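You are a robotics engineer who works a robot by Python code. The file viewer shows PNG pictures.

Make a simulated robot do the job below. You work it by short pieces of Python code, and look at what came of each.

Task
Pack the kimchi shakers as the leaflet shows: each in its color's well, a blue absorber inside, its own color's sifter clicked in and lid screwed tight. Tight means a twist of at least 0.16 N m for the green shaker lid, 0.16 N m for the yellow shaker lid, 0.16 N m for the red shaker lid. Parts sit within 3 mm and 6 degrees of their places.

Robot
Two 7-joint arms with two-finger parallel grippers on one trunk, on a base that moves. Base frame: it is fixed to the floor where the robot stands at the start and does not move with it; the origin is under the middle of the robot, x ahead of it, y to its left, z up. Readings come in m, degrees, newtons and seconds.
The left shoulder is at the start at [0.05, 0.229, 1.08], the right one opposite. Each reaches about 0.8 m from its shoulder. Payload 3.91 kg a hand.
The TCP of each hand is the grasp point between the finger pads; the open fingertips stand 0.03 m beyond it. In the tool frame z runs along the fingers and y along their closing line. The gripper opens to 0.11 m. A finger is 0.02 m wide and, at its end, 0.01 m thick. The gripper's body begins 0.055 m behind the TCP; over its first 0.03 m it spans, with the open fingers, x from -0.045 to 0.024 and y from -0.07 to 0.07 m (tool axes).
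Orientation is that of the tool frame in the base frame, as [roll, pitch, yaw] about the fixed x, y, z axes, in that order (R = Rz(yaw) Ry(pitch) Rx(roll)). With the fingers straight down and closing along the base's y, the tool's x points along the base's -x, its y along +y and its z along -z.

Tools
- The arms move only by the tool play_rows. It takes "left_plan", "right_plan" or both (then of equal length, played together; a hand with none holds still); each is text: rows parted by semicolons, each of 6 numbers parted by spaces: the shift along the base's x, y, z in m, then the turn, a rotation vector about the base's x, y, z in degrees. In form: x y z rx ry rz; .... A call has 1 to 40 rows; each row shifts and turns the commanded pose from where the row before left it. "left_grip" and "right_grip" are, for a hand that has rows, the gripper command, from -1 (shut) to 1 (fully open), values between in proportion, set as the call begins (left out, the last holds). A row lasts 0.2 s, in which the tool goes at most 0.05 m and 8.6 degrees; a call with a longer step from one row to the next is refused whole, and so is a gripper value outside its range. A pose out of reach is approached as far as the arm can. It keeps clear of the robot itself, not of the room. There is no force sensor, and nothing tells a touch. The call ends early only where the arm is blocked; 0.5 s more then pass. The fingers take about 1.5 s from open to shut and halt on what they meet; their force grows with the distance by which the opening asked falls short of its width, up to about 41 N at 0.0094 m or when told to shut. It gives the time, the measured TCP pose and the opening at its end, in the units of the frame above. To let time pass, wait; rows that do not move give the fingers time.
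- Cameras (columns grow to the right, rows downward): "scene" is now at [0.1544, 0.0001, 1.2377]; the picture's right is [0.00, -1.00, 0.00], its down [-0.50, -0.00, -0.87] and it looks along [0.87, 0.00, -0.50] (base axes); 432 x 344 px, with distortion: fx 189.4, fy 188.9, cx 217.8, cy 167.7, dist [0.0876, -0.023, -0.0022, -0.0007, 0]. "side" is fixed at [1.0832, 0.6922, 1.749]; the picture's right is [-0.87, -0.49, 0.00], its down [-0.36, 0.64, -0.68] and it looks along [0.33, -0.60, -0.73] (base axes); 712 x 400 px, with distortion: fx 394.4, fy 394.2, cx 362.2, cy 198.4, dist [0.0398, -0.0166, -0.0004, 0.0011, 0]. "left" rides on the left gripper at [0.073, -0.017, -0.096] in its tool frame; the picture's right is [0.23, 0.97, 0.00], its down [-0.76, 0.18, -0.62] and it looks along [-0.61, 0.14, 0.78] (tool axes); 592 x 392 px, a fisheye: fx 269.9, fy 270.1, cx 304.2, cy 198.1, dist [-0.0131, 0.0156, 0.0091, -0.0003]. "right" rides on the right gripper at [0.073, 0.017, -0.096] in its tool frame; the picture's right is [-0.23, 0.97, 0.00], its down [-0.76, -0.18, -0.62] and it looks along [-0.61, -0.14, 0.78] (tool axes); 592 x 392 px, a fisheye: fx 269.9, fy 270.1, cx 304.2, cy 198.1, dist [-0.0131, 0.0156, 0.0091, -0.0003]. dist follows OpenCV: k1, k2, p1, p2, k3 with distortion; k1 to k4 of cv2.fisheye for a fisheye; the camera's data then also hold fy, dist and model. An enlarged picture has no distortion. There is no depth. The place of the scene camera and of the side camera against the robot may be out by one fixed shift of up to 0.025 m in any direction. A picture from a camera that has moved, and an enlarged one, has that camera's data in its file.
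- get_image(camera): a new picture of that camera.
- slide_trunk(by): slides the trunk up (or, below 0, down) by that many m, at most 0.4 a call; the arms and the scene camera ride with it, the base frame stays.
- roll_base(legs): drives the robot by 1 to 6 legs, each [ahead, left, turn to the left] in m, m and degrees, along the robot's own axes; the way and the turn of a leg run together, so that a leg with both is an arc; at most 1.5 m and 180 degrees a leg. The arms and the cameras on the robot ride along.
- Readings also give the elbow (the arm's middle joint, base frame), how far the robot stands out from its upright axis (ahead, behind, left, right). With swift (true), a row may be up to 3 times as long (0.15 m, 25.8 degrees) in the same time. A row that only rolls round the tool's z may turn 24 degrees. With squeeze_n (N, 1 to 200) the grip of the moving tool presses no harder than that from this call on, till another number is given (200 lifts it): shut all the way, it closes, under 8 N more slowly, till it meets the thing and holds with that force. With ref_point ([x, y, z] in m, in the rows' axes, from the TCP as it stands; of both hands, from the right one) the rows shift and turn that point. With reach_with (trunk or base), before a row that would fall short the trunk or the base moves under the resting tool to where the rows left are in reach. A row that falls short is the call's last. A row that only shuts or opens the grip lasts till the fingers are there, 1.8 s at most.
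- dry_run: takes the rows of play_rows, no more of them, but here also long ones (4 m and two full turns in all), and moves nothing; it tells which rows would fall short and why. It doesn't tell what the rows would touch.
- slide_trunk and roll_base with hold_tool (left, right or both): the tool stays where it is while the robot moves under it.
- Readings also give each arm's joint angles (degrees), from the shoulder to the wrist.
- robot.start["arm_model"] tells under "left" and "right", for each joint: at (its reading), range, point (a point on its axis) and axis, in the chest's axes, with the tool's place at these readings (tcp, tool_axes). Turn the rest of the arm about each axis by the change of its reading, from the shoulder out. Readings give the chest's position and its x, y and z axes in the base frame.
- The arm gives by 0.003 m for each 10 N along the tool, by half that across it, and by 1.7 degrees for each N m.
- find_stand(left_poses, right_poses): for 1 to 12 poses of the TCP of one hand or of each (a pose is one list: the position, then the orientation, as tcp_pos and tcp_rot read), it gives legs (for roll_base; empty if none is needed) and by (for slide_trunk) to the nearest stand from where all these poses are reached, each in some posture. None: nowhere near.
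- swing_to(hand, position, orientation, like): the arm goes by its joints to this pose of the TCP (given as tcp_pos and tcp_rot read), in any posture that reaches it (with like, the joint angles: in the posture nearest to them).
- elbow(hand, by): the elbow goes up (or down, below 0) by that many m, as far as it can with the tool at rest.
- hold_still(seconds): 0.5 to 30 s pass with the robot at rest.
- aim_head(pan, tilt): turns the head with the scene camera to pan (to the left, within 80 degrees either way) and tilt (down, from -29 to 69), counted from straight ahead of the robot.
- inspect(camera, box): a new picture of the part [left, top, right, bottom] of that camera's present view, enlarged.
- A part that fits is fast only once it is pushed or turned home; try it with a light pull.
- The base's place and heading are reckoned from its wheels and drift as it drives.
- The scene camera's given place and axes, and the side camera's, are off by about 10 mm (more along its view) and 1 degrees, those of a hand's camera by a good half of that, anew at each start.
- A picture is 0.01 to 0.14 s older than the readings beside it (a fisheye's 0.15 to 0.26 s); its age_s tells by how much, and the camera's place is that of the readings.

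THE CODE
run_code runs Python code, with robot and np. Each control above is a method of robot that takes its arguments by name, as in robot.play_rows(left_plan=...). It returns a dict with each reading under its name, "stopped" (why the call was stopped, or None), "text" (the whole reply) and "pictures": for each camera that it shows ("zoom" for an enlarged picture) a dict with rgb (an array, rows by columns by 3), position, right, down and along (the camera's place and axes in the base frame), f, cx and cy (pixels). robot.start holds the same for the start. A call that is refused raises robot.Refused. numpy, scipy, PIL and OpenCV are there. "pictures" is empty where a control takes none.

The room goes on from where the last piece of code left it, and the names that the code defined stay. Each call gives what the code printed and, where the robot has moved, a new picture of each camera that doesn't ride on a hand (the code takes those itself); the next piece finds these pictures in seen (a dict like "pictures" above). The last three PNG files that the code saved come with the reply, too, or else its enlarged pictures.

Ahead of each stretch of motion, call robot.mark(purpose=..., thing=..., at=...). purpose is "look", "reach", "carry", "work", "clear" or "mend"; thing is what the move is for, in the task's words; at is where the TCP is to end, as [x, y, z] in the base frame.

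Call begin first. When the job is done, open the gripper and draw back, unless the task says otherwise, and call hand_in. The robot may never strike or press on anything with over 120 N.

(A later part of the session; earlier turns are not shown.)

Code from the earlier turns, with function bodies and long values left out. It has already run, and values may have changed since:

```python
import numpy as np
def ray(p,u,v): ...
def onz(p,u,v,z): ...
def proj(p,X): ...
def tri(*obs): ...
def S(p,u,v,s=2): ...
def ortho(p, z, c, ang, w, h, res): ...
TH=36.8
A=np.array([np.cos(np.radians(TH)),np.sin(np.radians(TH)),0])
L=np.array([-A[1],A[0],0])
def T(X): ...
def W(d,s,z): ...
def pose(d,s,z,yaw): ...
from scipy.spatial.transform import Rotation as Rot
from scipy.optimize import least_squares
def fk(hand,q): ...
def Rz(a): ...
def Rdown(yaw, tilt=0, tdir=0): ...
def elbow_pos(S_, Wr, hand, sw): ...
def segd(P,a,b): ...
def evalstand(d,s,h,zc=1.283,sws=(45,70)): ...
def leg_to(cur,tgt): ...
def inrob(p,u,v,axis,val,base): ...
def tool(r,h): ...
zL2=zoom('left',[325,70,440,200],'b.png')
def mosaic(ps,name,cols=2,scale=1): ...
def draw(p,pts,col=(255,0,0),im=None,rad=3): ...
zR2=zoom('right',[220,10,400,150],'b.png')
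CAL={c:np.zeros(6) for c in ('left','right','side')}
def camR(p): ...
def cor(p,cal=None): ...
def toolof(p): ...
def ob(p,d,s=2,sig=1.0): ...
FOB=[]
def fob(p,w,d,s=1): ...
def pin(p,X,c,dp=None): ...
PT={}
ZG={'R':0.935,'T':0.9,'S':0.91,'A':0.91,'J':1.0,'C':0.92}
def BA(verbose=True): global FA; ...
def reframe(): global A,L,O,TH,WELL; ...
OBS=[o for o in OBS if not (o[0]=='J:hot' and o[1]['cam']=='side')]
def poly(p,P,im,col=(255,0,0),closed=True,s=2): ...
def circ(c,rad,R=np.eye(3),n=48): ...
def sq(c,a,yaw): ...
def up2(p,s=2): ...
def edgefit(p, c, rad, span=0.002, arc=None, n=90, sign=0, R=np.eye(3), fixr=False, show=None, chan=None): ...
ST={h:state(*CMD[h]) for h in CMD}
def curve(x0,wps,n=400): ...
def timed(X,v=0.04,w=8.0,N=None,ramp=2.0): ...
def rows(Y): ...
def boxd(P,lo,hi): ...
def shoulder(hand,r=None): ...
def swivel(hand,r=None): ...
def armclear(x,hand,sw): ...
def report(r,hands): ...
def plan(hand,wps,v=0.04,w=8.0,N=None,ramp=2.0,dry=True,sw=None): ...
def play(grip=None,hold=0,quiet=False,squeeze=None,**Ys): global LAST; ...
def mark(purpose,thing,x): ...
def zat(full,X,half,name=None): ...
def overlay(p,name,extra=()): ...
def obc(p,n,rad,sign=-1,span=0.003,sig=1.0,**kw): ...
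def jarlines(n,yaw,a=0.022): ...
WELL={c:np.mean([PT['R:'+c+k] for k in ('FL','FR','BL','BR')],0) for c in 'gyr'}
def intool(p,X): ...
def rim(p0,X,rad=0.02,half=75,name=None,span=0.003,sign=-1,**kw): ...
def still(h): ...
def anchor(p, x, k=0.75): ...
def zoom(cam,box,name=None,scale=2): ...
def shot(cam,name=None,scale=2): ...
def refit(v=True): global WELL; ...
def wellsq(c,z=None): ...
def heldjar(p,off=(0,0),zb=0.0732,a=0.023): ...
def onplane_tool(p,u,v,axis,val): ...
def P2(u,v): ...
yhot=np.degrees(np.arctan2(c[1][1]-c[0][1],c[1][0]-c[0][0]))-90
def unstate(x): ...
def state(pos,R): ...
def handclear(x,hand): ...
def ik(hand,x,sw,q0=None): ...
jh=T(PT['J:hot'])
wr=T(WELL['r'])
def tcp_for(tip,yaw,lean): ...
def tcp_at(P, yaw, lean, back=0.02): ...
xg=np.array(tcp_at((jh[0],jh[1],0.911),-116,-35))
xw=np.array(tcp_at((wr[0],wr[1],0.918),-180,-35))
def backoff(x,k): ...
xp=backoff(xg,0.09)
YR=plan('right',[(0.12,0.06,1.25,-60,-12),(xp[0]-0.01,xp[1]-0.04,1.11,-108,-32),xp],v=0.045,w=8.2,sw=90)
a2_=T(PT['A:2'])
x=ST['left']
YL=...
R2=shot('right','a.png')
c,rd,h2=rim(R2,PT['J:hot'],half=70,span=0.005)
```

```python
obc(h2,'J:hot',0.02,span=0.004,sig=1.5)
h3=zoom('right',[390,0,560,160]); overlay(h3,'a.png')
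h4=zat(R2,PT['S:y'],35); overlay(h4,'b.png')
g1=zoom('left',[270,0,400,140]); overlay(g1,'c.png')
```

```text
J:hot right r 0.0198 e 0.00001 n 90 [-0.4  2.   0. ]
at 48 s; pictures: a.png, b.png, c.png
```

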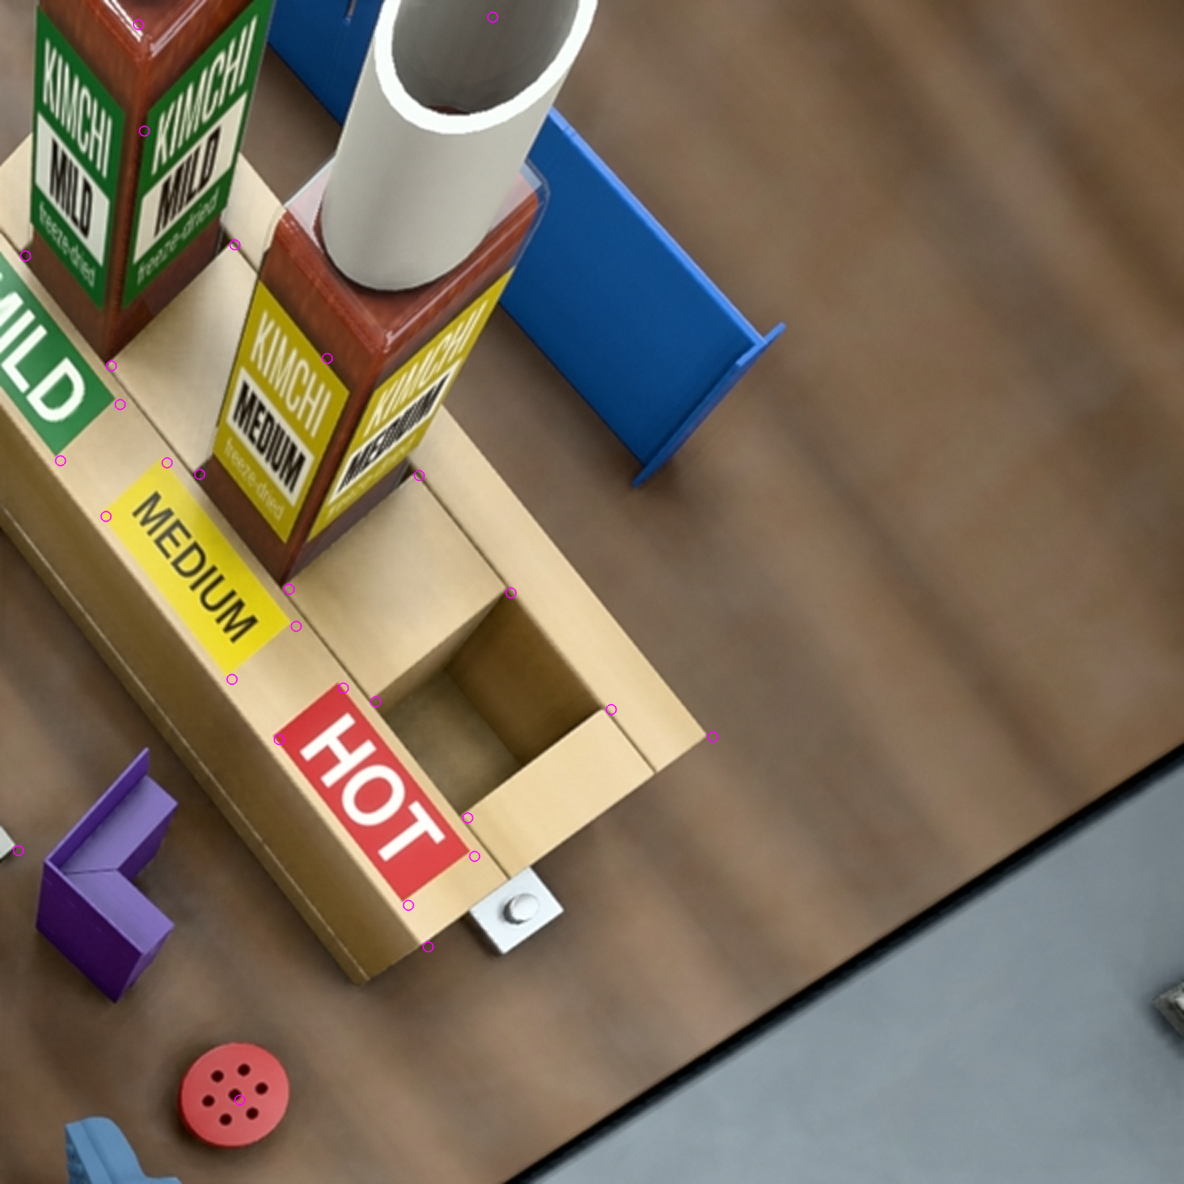

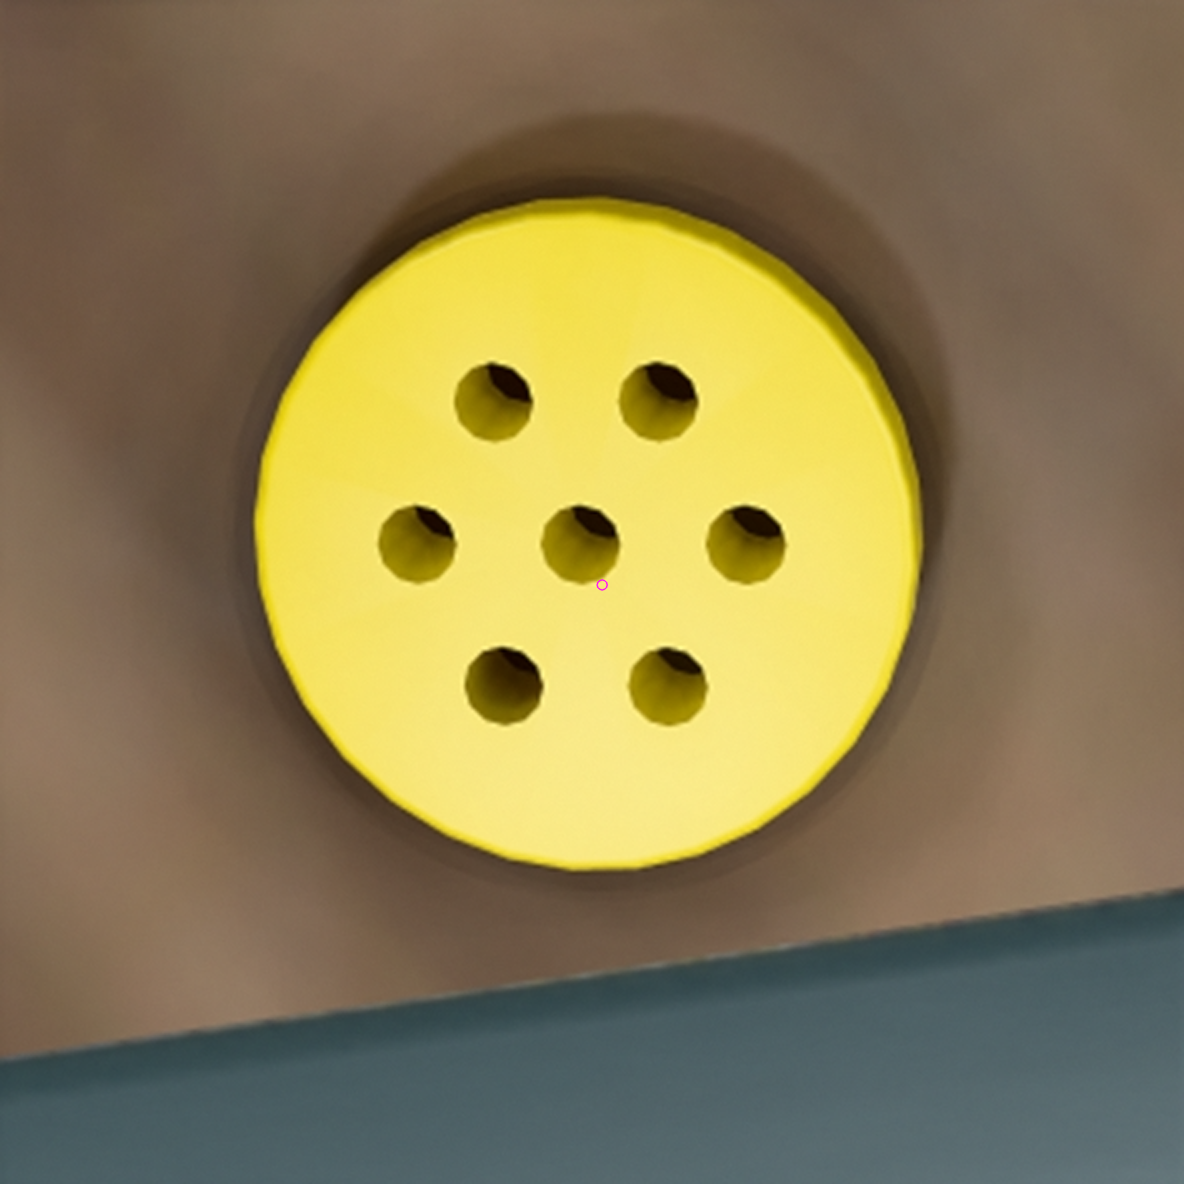

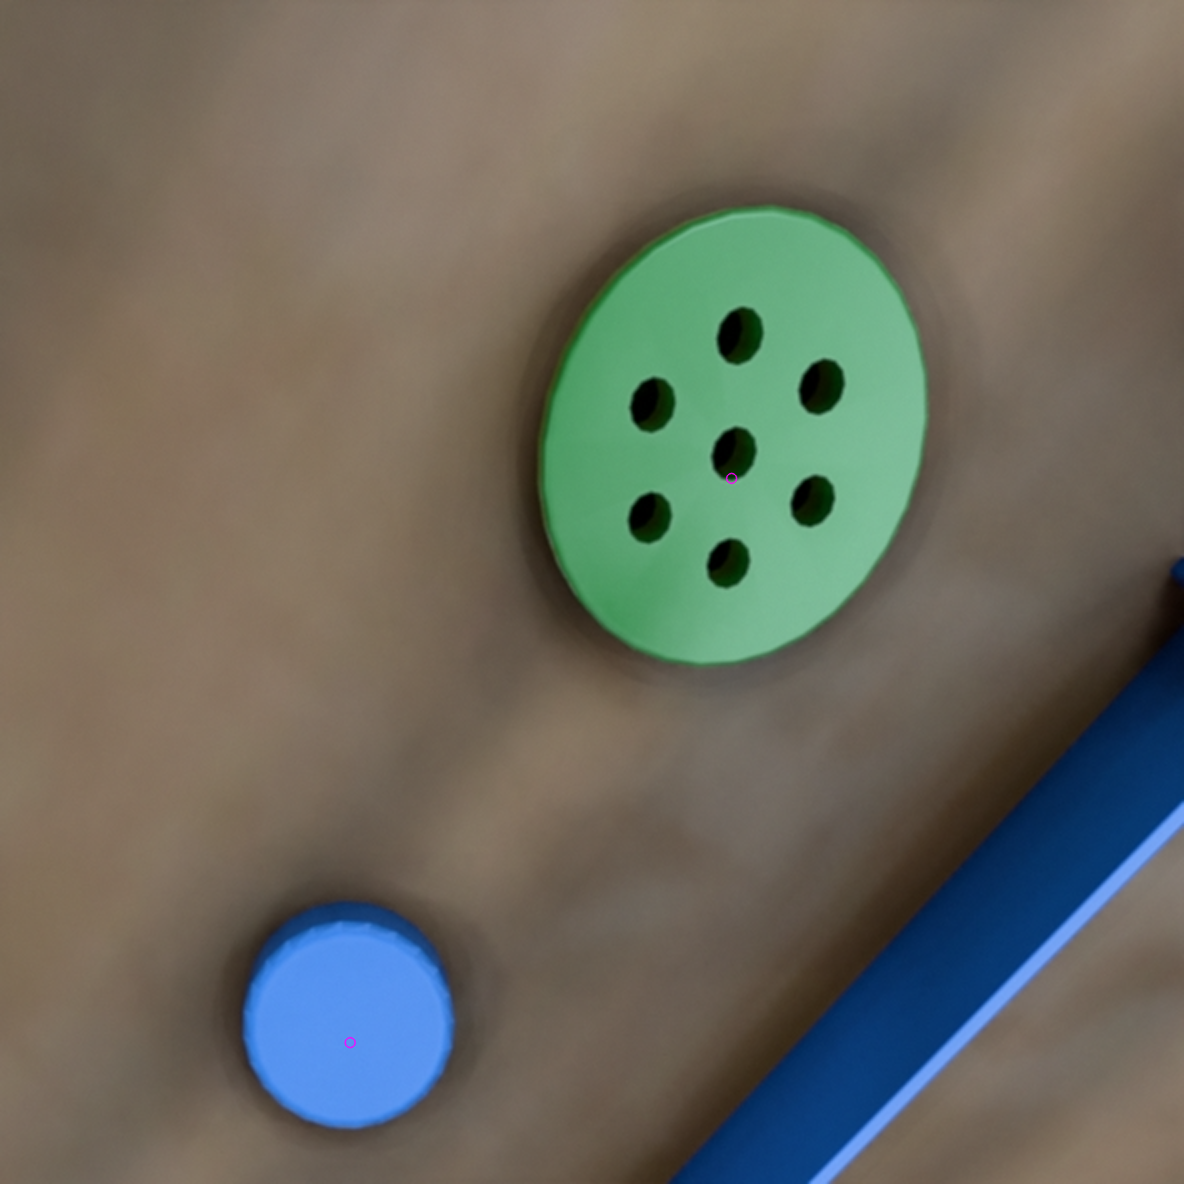

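```python
ob(h3,{'R:lrFL':(275,735),'R:lrBL':(338,684),'R:lrBR':(468,851),'R:lrFR':(403,901),'R:rFL':(376,702),'R:rBL':(506,590),'R:rBR':(605,706),'R:rFR':(465,820),'R:lgFR':(58,455),'R:lgBR':(113,399),'R:lyFR':(230,673),'R:lyBR':(290,622),'S:r':(235,1095)},sig=1.2)
ob(h4,{'S:y':(581,544)},sig=3); ob(g1,{'S:g':(734,453)},sig=2); obc(g1,'A:2',0.0133,span=0.003,sig=2)
import inspect as _i
_src_prior=[0.001,0.12]
def BA(verbose=True):
    names=sorted({o[0] for o in OBS}); groups=sorted({n.split(':')[0] for n in names if ':' in n})
    key=lambda p:(p['cam'],)+tuple(np.round(p['position'],4))
    views=sorted({key(o[1]) for o in OBS if o[1]['cam']!='side'})
    x0=list(CAL['left'])+list(CAL['right'])+list(CAL['side'])+[0.0095,0.03]; ix={}
    for g in groups: ix['#'+g]=len(x0); x0.append(ZG[g])
    for v in views: ix[v]=len(x0); x0+=list(VD.get(v,[0]*6))
    for n in names:
        X=PT[n]; ix[n]=len(x0); x0+=list(X[:2] if ':' in n else X)
    N=len(OBS); Rc=np.array([camR(o[1]) for o in OBS]); Pc=np.array([o[1]['position'] for o in OBS]); K=np.array([[o[1]['f'],o[1]['cx'],o[1]['cy']] for o in OBS]); UV=np.array([o[2:4] for o in OBS]); SG=np.array([0.6*o[4] for o in OBS])
    ci=np.array([6*['left','right','side'].index(o[1]['cam']) for o in OBS])[:,None]+np.arange(6)
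    vi=np.array([ix.get(key(o[1]),0) for o in OBS])[:,None]+np.arange(6); vm=np.array([o[1]['cam']!='side' for o in OBS])[:,None]
    pidx=lambda n:[ix[n],ix[n]+1,ix['#'+n.split(':')[0]] if ':' in n else ix[n]+2]
    pi=np.array([pidx(o[0]) for o in OBS]); FT=[toolof(o[1]) for o in FOB]
    def f(x):
        c=x[ci]; dp=x[vi]*vm; o=Pc+np.einsum('nij,nj->ni',Rc,c[:,:3])+dp[:,:3]
        R2=Rot.from_rotvec(dp[:,3:]).as_matrix()@Rc@Rot.from_rotvec(c[:,3:]).as_matrix(); y=np.einsum('ni,nij->nj',x[pi]-o,R2)
        res=list((((y[:,:2]/y[:,2:]*K[:,:1]+K[:,1:])-UV)/SG[:,None]).ravel()); cal={'left':x[:6],'right':x[6:12],'side':x[12:18]}
        for ((sx,sy),p,w,u,v),(pp,RR) in zip(FOB,FT): res+=list((pin(p,pp+RR@np.array([sx*x[18],sy*w/2,x[19]]),cal[p['cam']])-[u,v])/2.5)
        for c in ('left','right'): res+=list(cal[c][:3]/0.004)+list(cal[c][3:]/np.radians(0.5))
        res+=list(cal['side'][:3]/0.04)+list(cal['side'][3:]/np.radians(2))+[(x[18]-0.0097)/0.0005,(x[19]-0.03)/0.0004]
        for v in views: i=ix[v]; res+=list(x[i:i+3]/_src_prior[0])+list(x[i+3:i+6]/np.radians(_src_prior[1]))
        return np.array(res)
    s=least_squares(f,np.array(x0,float),x_scale=0.001,loss='soft_l1',f_scale=2); x=s.x
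    sd=np.sqrt(np.diag(np.linalg.pinv(s.jac.T@s.jac)))
    for k,c in enumerate(('left','right','side')):
        CAL[c]=x[6*k:6*k+6].copy()
        if verbose: print(c,CAL[c][:3]*1000,np.degrees(CAL[c][3:]),'sd',np.round(sd[6*k:6*k+3]*1000,1),np.round(np.degrees(sd[6*k+3:6*k+6]),2))
    for g in groups: ZG[g]=x[ix['#'+g]]
    for n in names: PT[n]=x[pidx(n)]
    for v in views: VD[v]=x[ix[v]:ix[v]+6].copy()
    res=f(x)
    if verbose:
        print({g:float(round(ZG[g],4)) for g in groups},'rms',np.sqrt(np.mean(res[:2*N]**2)))
        for k,o in enumerate(OBS):
            if np.abs(res[2*k:2*k+2]).max()>2.5: print('  big',o[0],o[1]['cam'],np.round(res[2*k:2*k+2],1))
        for v in views: print(v[0],np.round(T(v[1:]),3),np.round(np.array([VD[v][:3]@A,VD[v][:3]@L,VD[v][2]])*1000,1),np.round(np.degrees(VD[v][3:]),2))
VD={}
refit()
for n in PT:
    if n[0]!='R': print(n,T(PT[n]))
c,rd,h2b=rim(R2,PT['J:hot'],half=70,span=0.005)
```

```text
A:2 left r 0.0134 e 0.00006 n 90 [-1.3  1.3  0. ]
left [-1.5994 -1.7708 -3.6992] [0.4587 0.171  0.3631] sd [0.3 0.4 0.4] [0.13 0.11 0.08]
right [ 0.9692 -1.8293  5.8303] [-0.0359 -0.2994  0.1077] sd [0.4 0.4 0.4] [0.12 0.12 0.08]
side [-1.     19.9718  9.66  ] [-0.5985 -0.6428 -1.6039] sd [2.7 2.1 2.8] [0.1  0.13 0.09]
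{'A': 0.8656, 'C': 0.8779, 'J': 0.9571, 'R': 0.8923, 'S': 0.8672, 'T': 0.8585} rms 0.6754728669797669
  big R:rFR right [-1.2 -3.2]
  big R:lgBR right [ 2.6 -0.3]
left [0.141 0.824 1.116] [ 0.8 -1.   0.7] [-0.01 -0.03  0.1 ]
left [0.287 0.581 1.091] [ 0.5  0.6 -0.5] [0.05 0.02 0.03]
left [0.287 0.581 1.091] [0.  0.5 0. ] [0.02 0.02 0.02]
left [0.29  0.581 1.186] [-0.2 -0.5  0.6] [-0.07  0.03  0.03]
left [0.175 0.434 1.368] [-0.8 -0.3  0.3] [-0.01 -0.   -0.02]
left [0.379 0.582 1.066] [ 1.1 -1.1 -0.1] [-0.01 -0.06 -0.01]
left [0.338 0.529 1.029] [0.2 0.  0.1] [ 0.01 -0.01  0.  ]
left [0.357 0.404 1.035] [0.  0.4 0.2] [-0.01  0.01  0.04]
left [0.357 0.404 1.054] [-0.1  0.3 -0.4] [ 0.02  0.01 -0.02]
left [0.358 0.405 1.07 ] [0.1 0.8 0.1] [ 0.02  0.01 -0.02]
left [0.357 0.308 1.07 ] [ 0.2  0.4 -0.4] [ 0.03 -0.   -0.01]
right [0.028 0.179 1.445] [-1.4  0.5 -1.1] [-0.05  0.05 -0.04]
right [0.152 0.102 1.121] [-0.1 -0.9  0.5] [-0.02 -0.04  0.05]
{'g': array([0.3749, 0.3322, 0.8923]), 'y': array([0.375 , 0.2373, 0.8923]), 'r': array([0.3746, 0.1424, 0.8923])}
A:1 [0.1014 0.836  0.8656]
A:2 [0.4246 0.5233 0.8656]
A:3 [0.5497 0.603  0.8656]
C:g [0.0831 1.0028 0.8779]
C:r [0.3324 0.6297 0.8779]
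C:y [0.1758 0.0724 0.8779]
J:hot [0.1626 0.1629 0.9571]
J:med [0.126  0.7554 0.9571]
J:mild [0.3687 0.4612 0.9571]
S:g [0.4185 0.5961 0.8672]
S:r [0.2572 0.0872 0.8672]
S:y [0.0845 0.0735 0.8672]
T:FL [0.3202 0.3822 0.8585]
T:corner [-0.0031  0.0016  0.8585]
T:leafBL [0.2512 0.6402 0.8585]
T:leafBR [0.2519 0.2214 0.8585]
leafTR [0.2117 0.2209 1.1219]
J:mild0 [0.3317 0.5205 0.9571]
K:g [0.3743 0.3313 0.964 ]
K:y [0.3748 0.2375 0.9645]
circle at [0.1626 0.1638 0.9571] r 0.0197 e 0.00002 n 89 in tool [28.2 -1.  73. ]
at 48 s; pictures: 153_zoom.png
```

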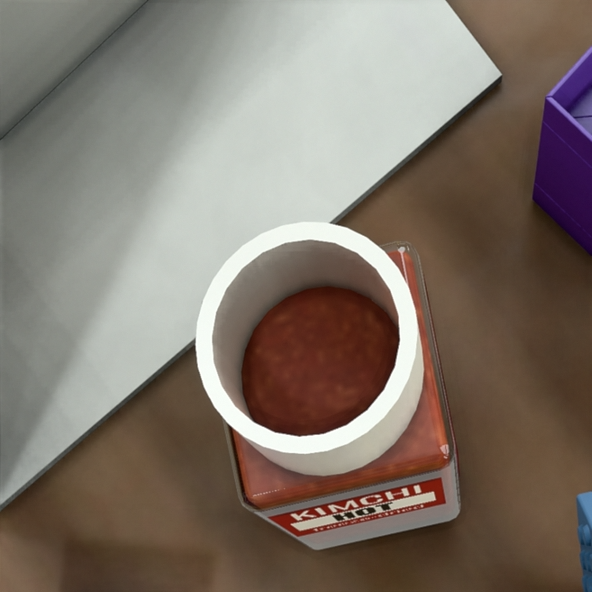

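```python
jh=T(c); xg=np.array(tcp_at((jh[0],jh[1],0.911),-116,-35))
YR=plan('right',[backoff(xg,0.05),xg],v=0.025,sw=85)
r=play(right=YR)
R3=shot('right','a.png'); c,rd,z=rim(R3,c,name='b.png',half=90)
off=intool(z,c); print(off)
if abs(off[1])<0.002 and abs(off[0]-0.026)<0.004:
    r=play(right=still('right'),grip=0,squeeze=30)
    R3=shot('right','a.png'); c,rd,z=rim(R3,c,name='b.png',half=90)
```

```text
plan right 6 rows; hand-leaflet 0.025 arm axis-leaflet 0.179 every row is in reach
right t 50.0 at [   0.1552    0.1541    0.9278 -116.0391  -34.9       0.1   ] err [-2.4  0.5  0.4] [-0.04  0.1   0.1 ] w 0.0718 
   q [76.4, 49.5, -112.4, 111.7, -95.4, 30.9, -27.0] swivel 78 elbow [-0.079 -0.129  1.222] axis-leaflet 0.179 chest z 1.281 stopped: None
circle at [0.1631 0.1629 0.9571] r 0.0199 e 0.00004 n 89 in tool [ 26.2   1.2 -18. ]
[ 0.0262  0.0012 -0.018 ]
right t 51.3 at [   0.156     0.1539    0.9286 -116.0391  -34.9       0.    ] err [-1.6  0.4  1.2] [-0.04  0.1   0.  ] w 0.0455 
   q [76.5, 49.5, -112.4, 111.8, -95.4, 31.0, -26.9] swivel 78 elbow [-0.079 -0.129  1.222] axis-leaflet 0.179 chest z 1.281 stopped: None
circle at [0.1615 0.1635 0.9571] r 0.0200 e 0.00001 n 89 in tool [ 25.7  -0.5 -17.8]
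at 51 s; pictures: scene, side, a.png, b.png
```

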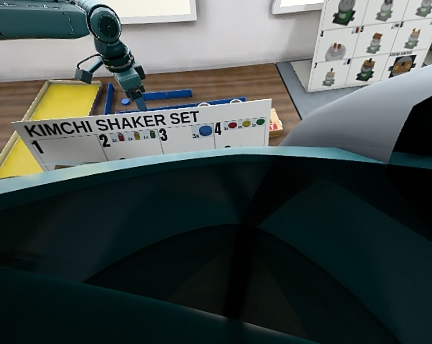

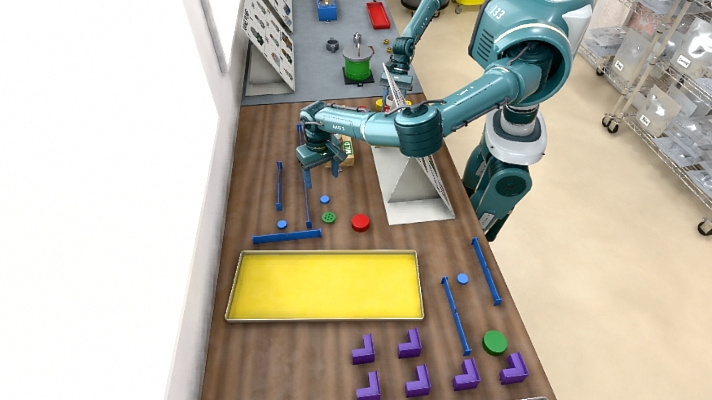

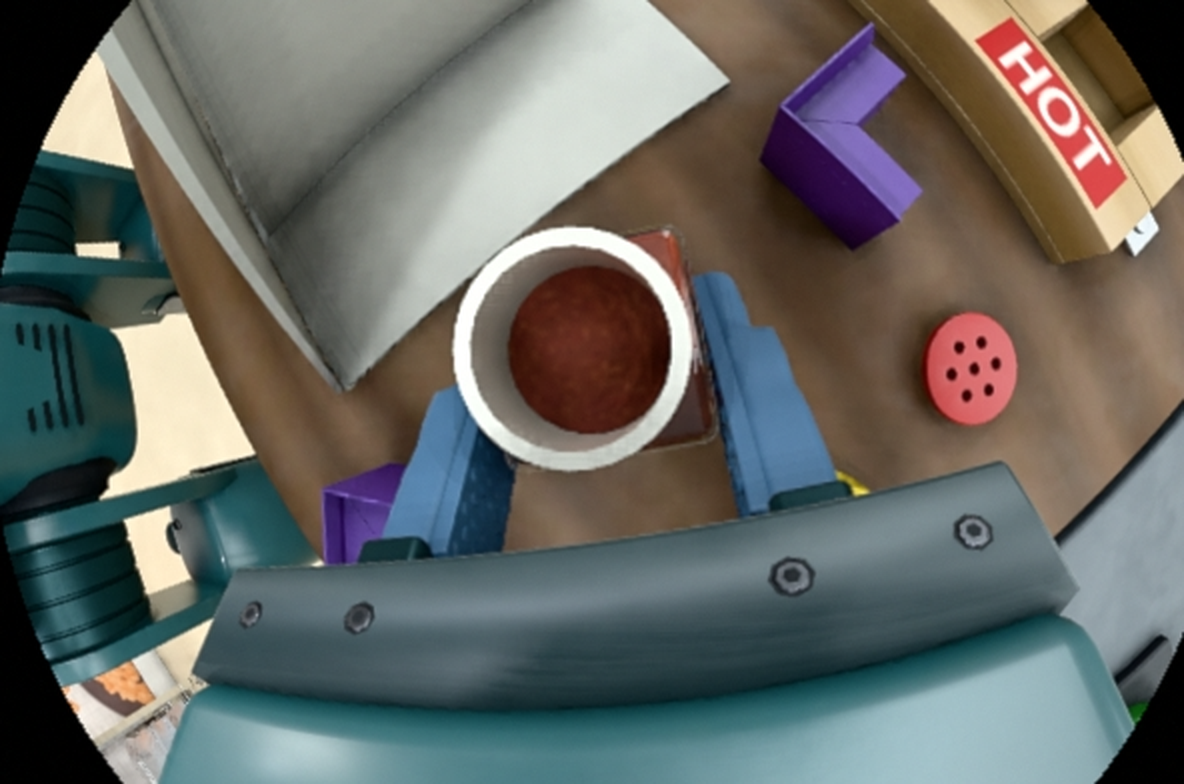

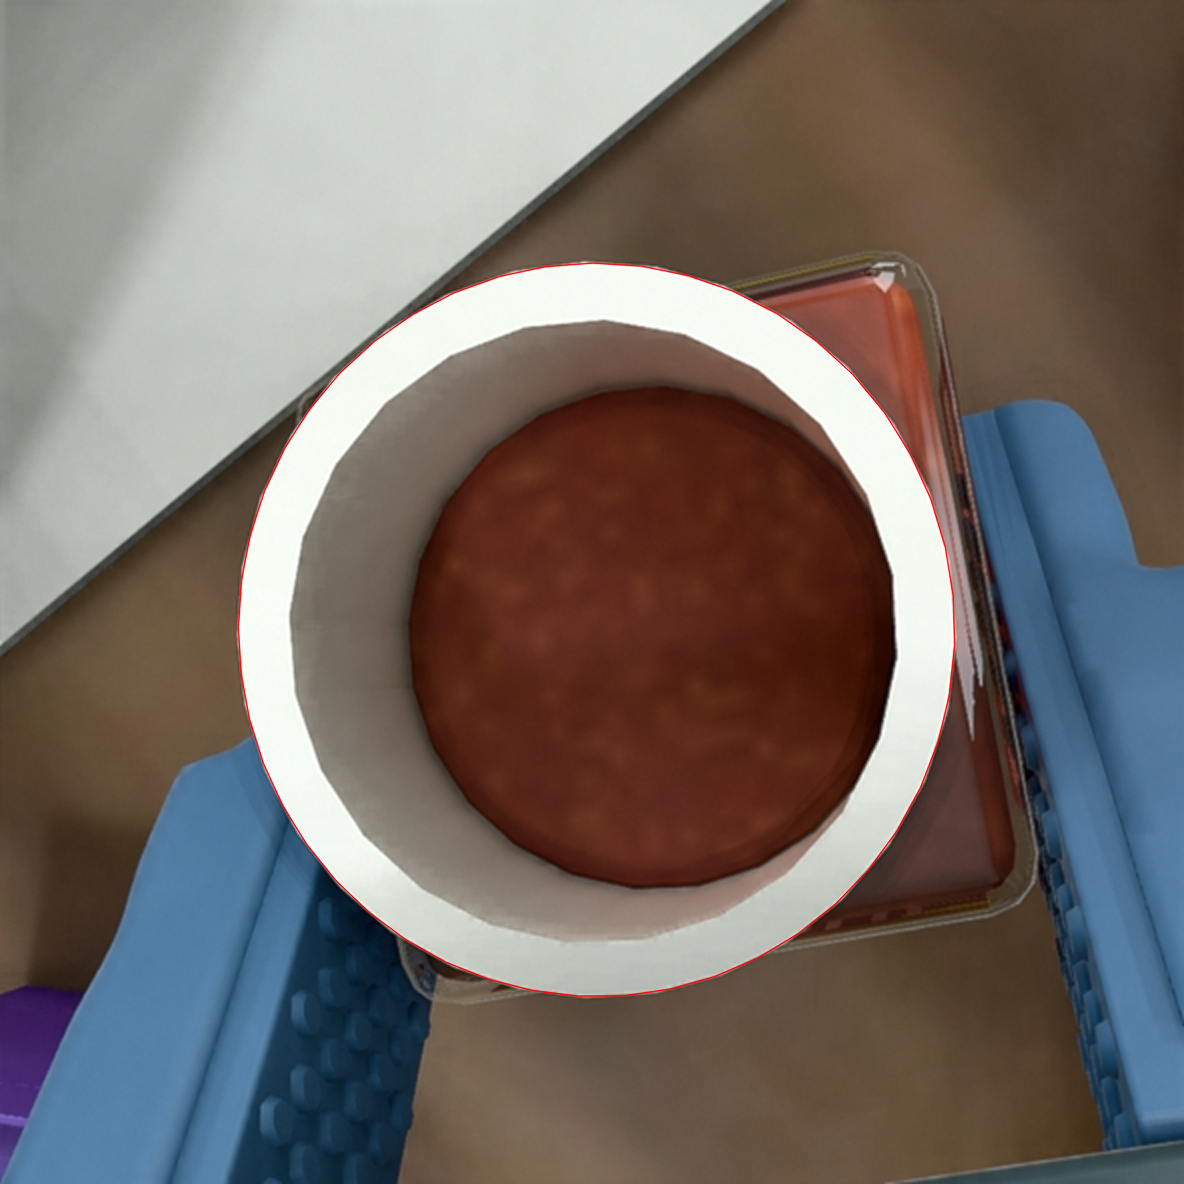

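```python
rimtool=intool(z,c); print(rimtool)
def hold_at(P,yaw,lean,pt):
    R=unstate([0,0,0,yaw,lean,0])[1]; return np.array(list(T(W(*P)-R@pt))+[yaw,lean,0])
wr=T(WELL['r']); z0=0.9571
xh=hold_at((wr[0],wr[1],z0+0.043),-180,-35,rimtool)
wp=[hold_at((0.158,0.145,z0+0.035),-116,-35,rimtool),hold_at((0.17,0.105,z0+0.08),-118,-35,rimtool),hold_at((0.31,0.095,z0+0.085),-150,-35,rimtool),hold_at((wr[0],wr[1]-0.015,z0+0.08),-180,-35,rimtool),xh]
YR=plan('right',wp,v=0.035,w=7.5,sw=85)
for y in YR:
    p_,R_=unstate(y); print(np.round(T(p_+R_@rimtool)-[0,0,0.0986],3),round(y[3]),'%.3f %.3f'%(handclear(y,'right'),armclear(y,'right',85)))
```

```text
[ 0.0257 -0.0005 -0.0178]
plan right 14 rows; hand-leaflet 0.025 arm axis-leaflet 0.087 every row is in reach
[0.162 0.163 0.858] -116 0.025 0.179
[0.161 0.16  0.865] -116 0.025 0.184
[0.16  0.147 0.887] -116 0.034 0.200
[0.163 0.127 0.914] -117 0.053 0.222
[0.183 0.11  0.933] -121 0.067 0.233
[0.215 0.103 0.939] -128 0.077 0.226
[0.247 0.1   0.941] -135 0.082 0.214
[0.276 0.099 0.942] -143 0.080 0.201
[0.301 0.101 0.942] -150 0.081 0.185
[0.323 0.104 0.942] -157 0.077 0.168
[0.341 0.11  0.941] -164 0.072 0.149
[0.356 0.119 0.938] -171 0.066 0.127
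[0.37  0.131 0.924] -178 0.056 0.102
[0.374 0.14  0.907] -180 0.042 0.090
[0.375 0.142 0.902] -180 0.039 0.087
at 51 s; pictures: scene, side
```

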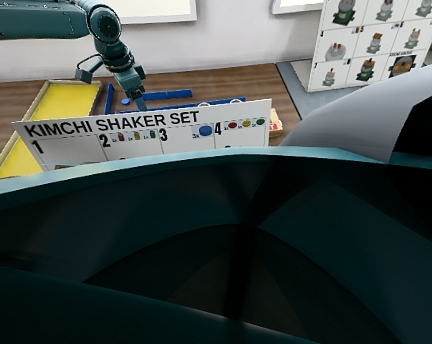

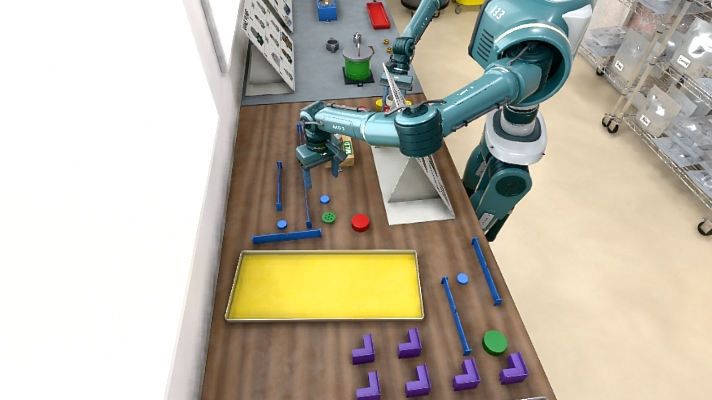

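```python
mark('carry','red shaker',xh-[0,0,0.036,0,0,0])
r=play(right=YR)
R4=shot('right','a.png')
def jarheld(p,pt,x):
    pp,RR=toolof(p); c=pp+RR@pt; return c
c=jarheld(R4,rimtool,None); c,rd,z=rim(R4,c,half=90)
h5=zoom('right',[130,60,450,330]); overlay(h5,'b.png',[wellsq('r'),sq(c-[0,0,0.0986],0.023,TH),sq(c-[0,0,0.025],0.023,TH)])
s2=zoom('side',[305,80,365,140]); overlay(s2,'c.png',[wellsq('r'),sq(c-[0,0,0.0986],0.023,TH),circ(c,0.02)])
```

```text
right t 54.6 at [  0.3635   0.141    0.9706 179.7609 -34.7      0.2   ] err [-0.2 -0.9 -0.2] [-0.24  0.3   0.2 ] w 0.0455 
   q [82.4, 22.2, -106.4, 85.5, -128.2, 48.9, 62.2] swivel 80 elbow [ 0.041 -0.044  1.231] axis-leaflet 0.088 chest z 1.2744 stopped: None
circle at [0.3746 0.1422 1.    ] r 0.0199 e 0.00001 n 87 in tool [ 25.6  -0.4 -17.8]
at 55 s; pictures: scene, side, a.png, b.png, c.png
```

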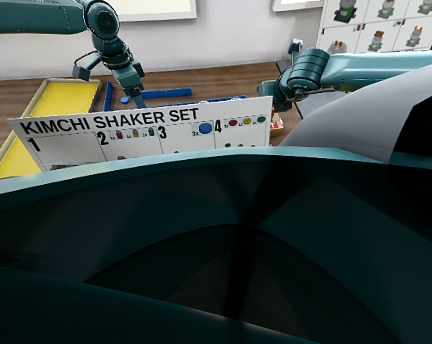

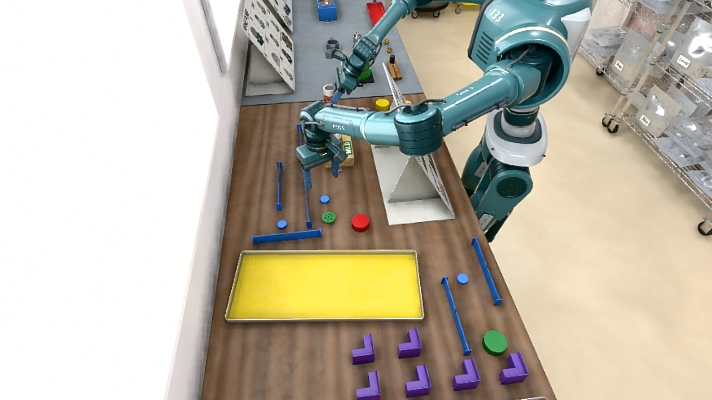

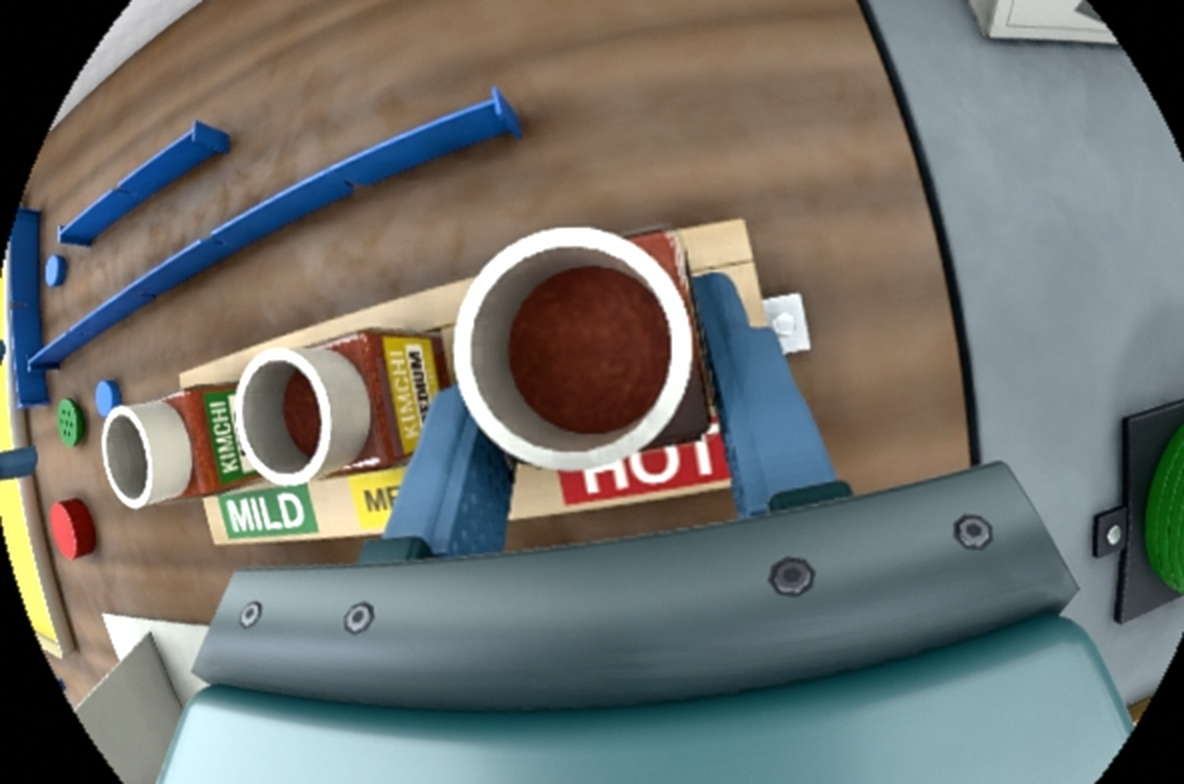

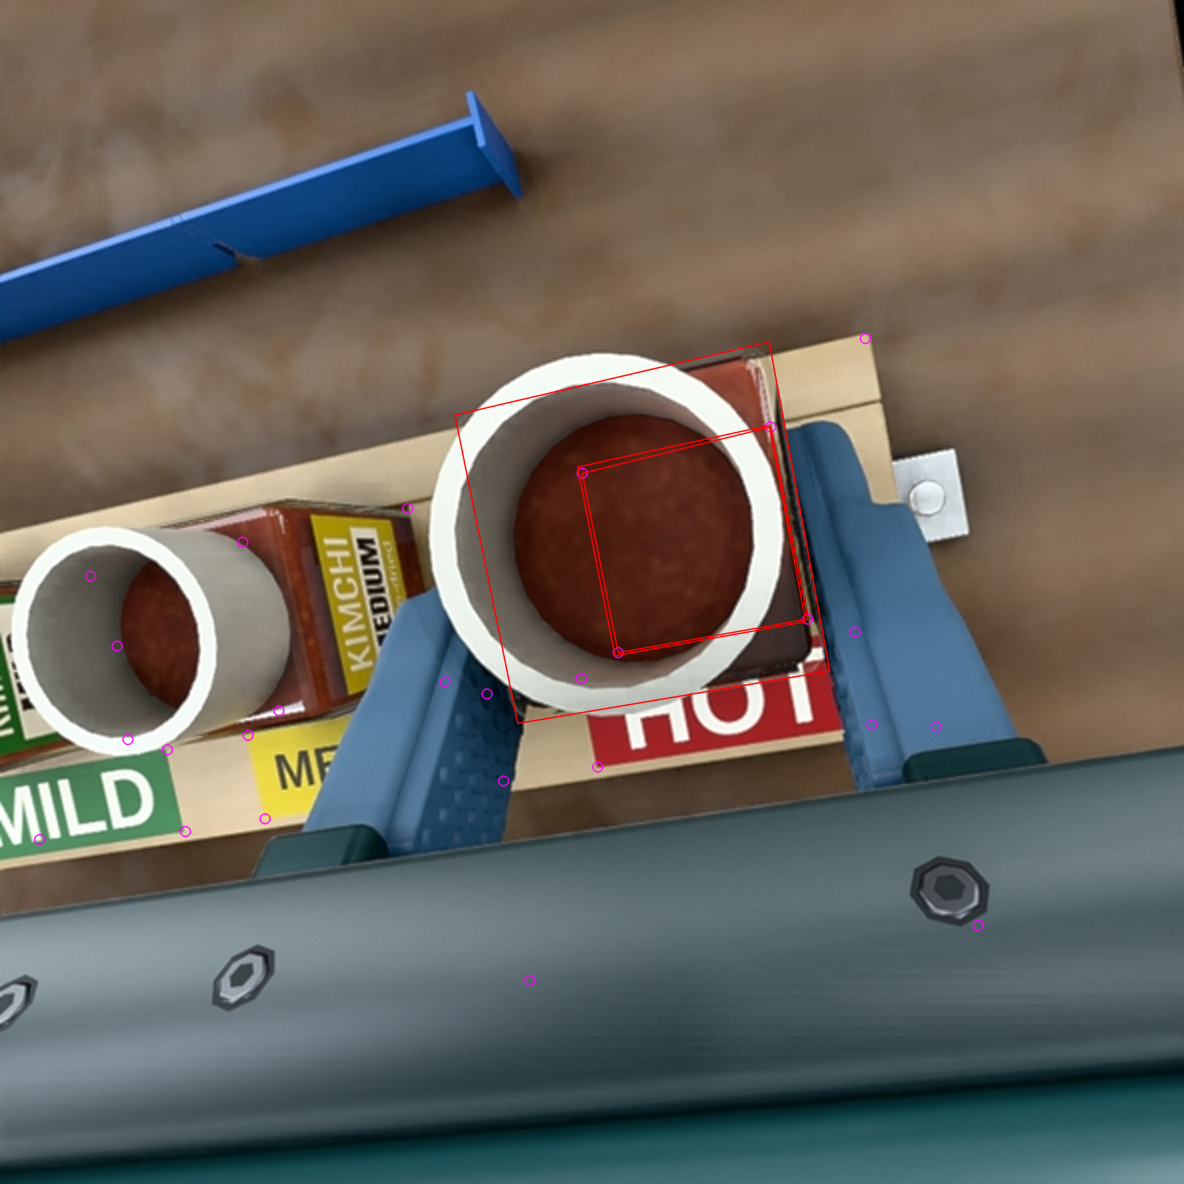

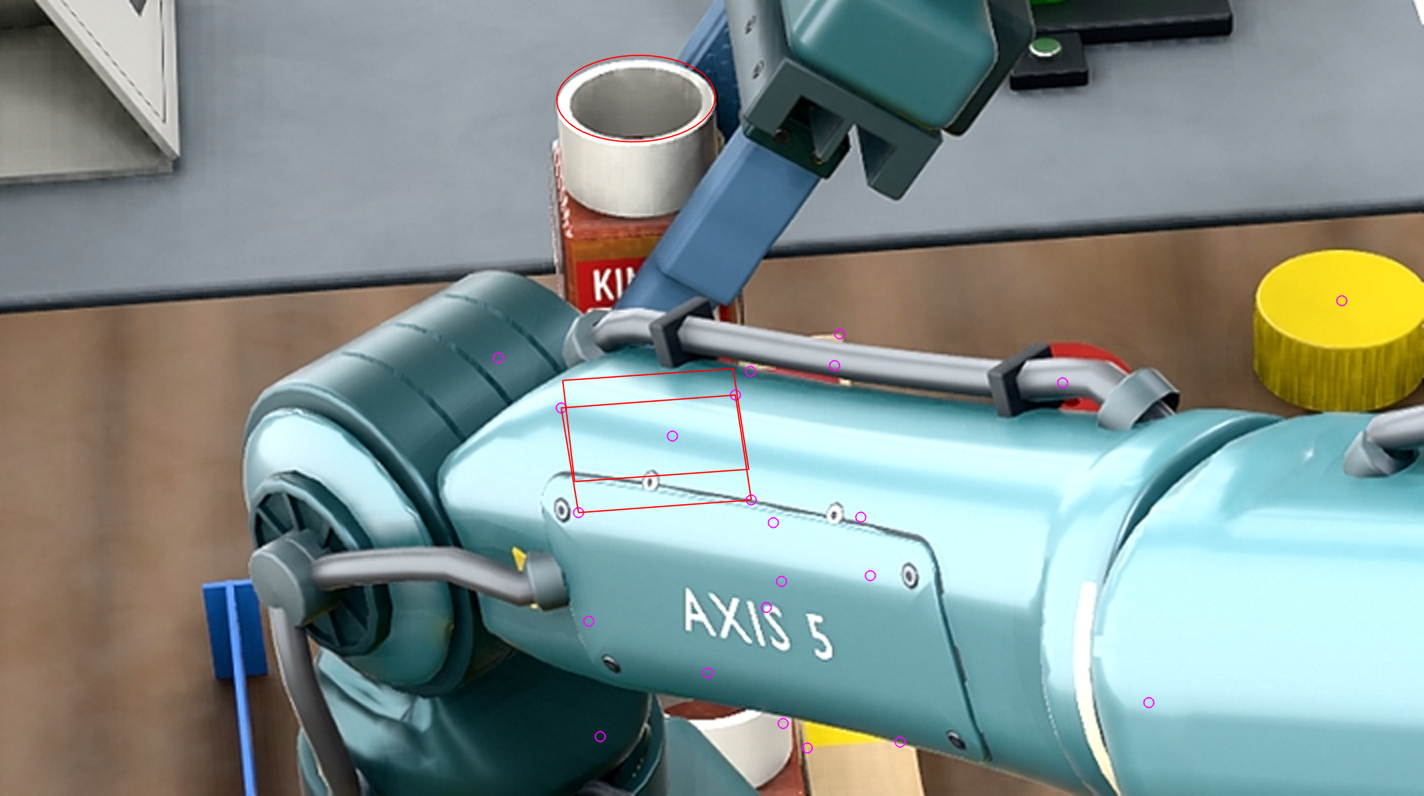

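```python
h6=zoom('right',[325,95,415,185]); overlay(h6,'a.png')
h7=zoom('right',[255,195,385,275]); overlay(h7,'b.png')
h8=zoom('right',[100,215,210,285]); overlay(h8,'c.png')
```

```text
at 55 s; pictures: a.png, b.png, c.png
```

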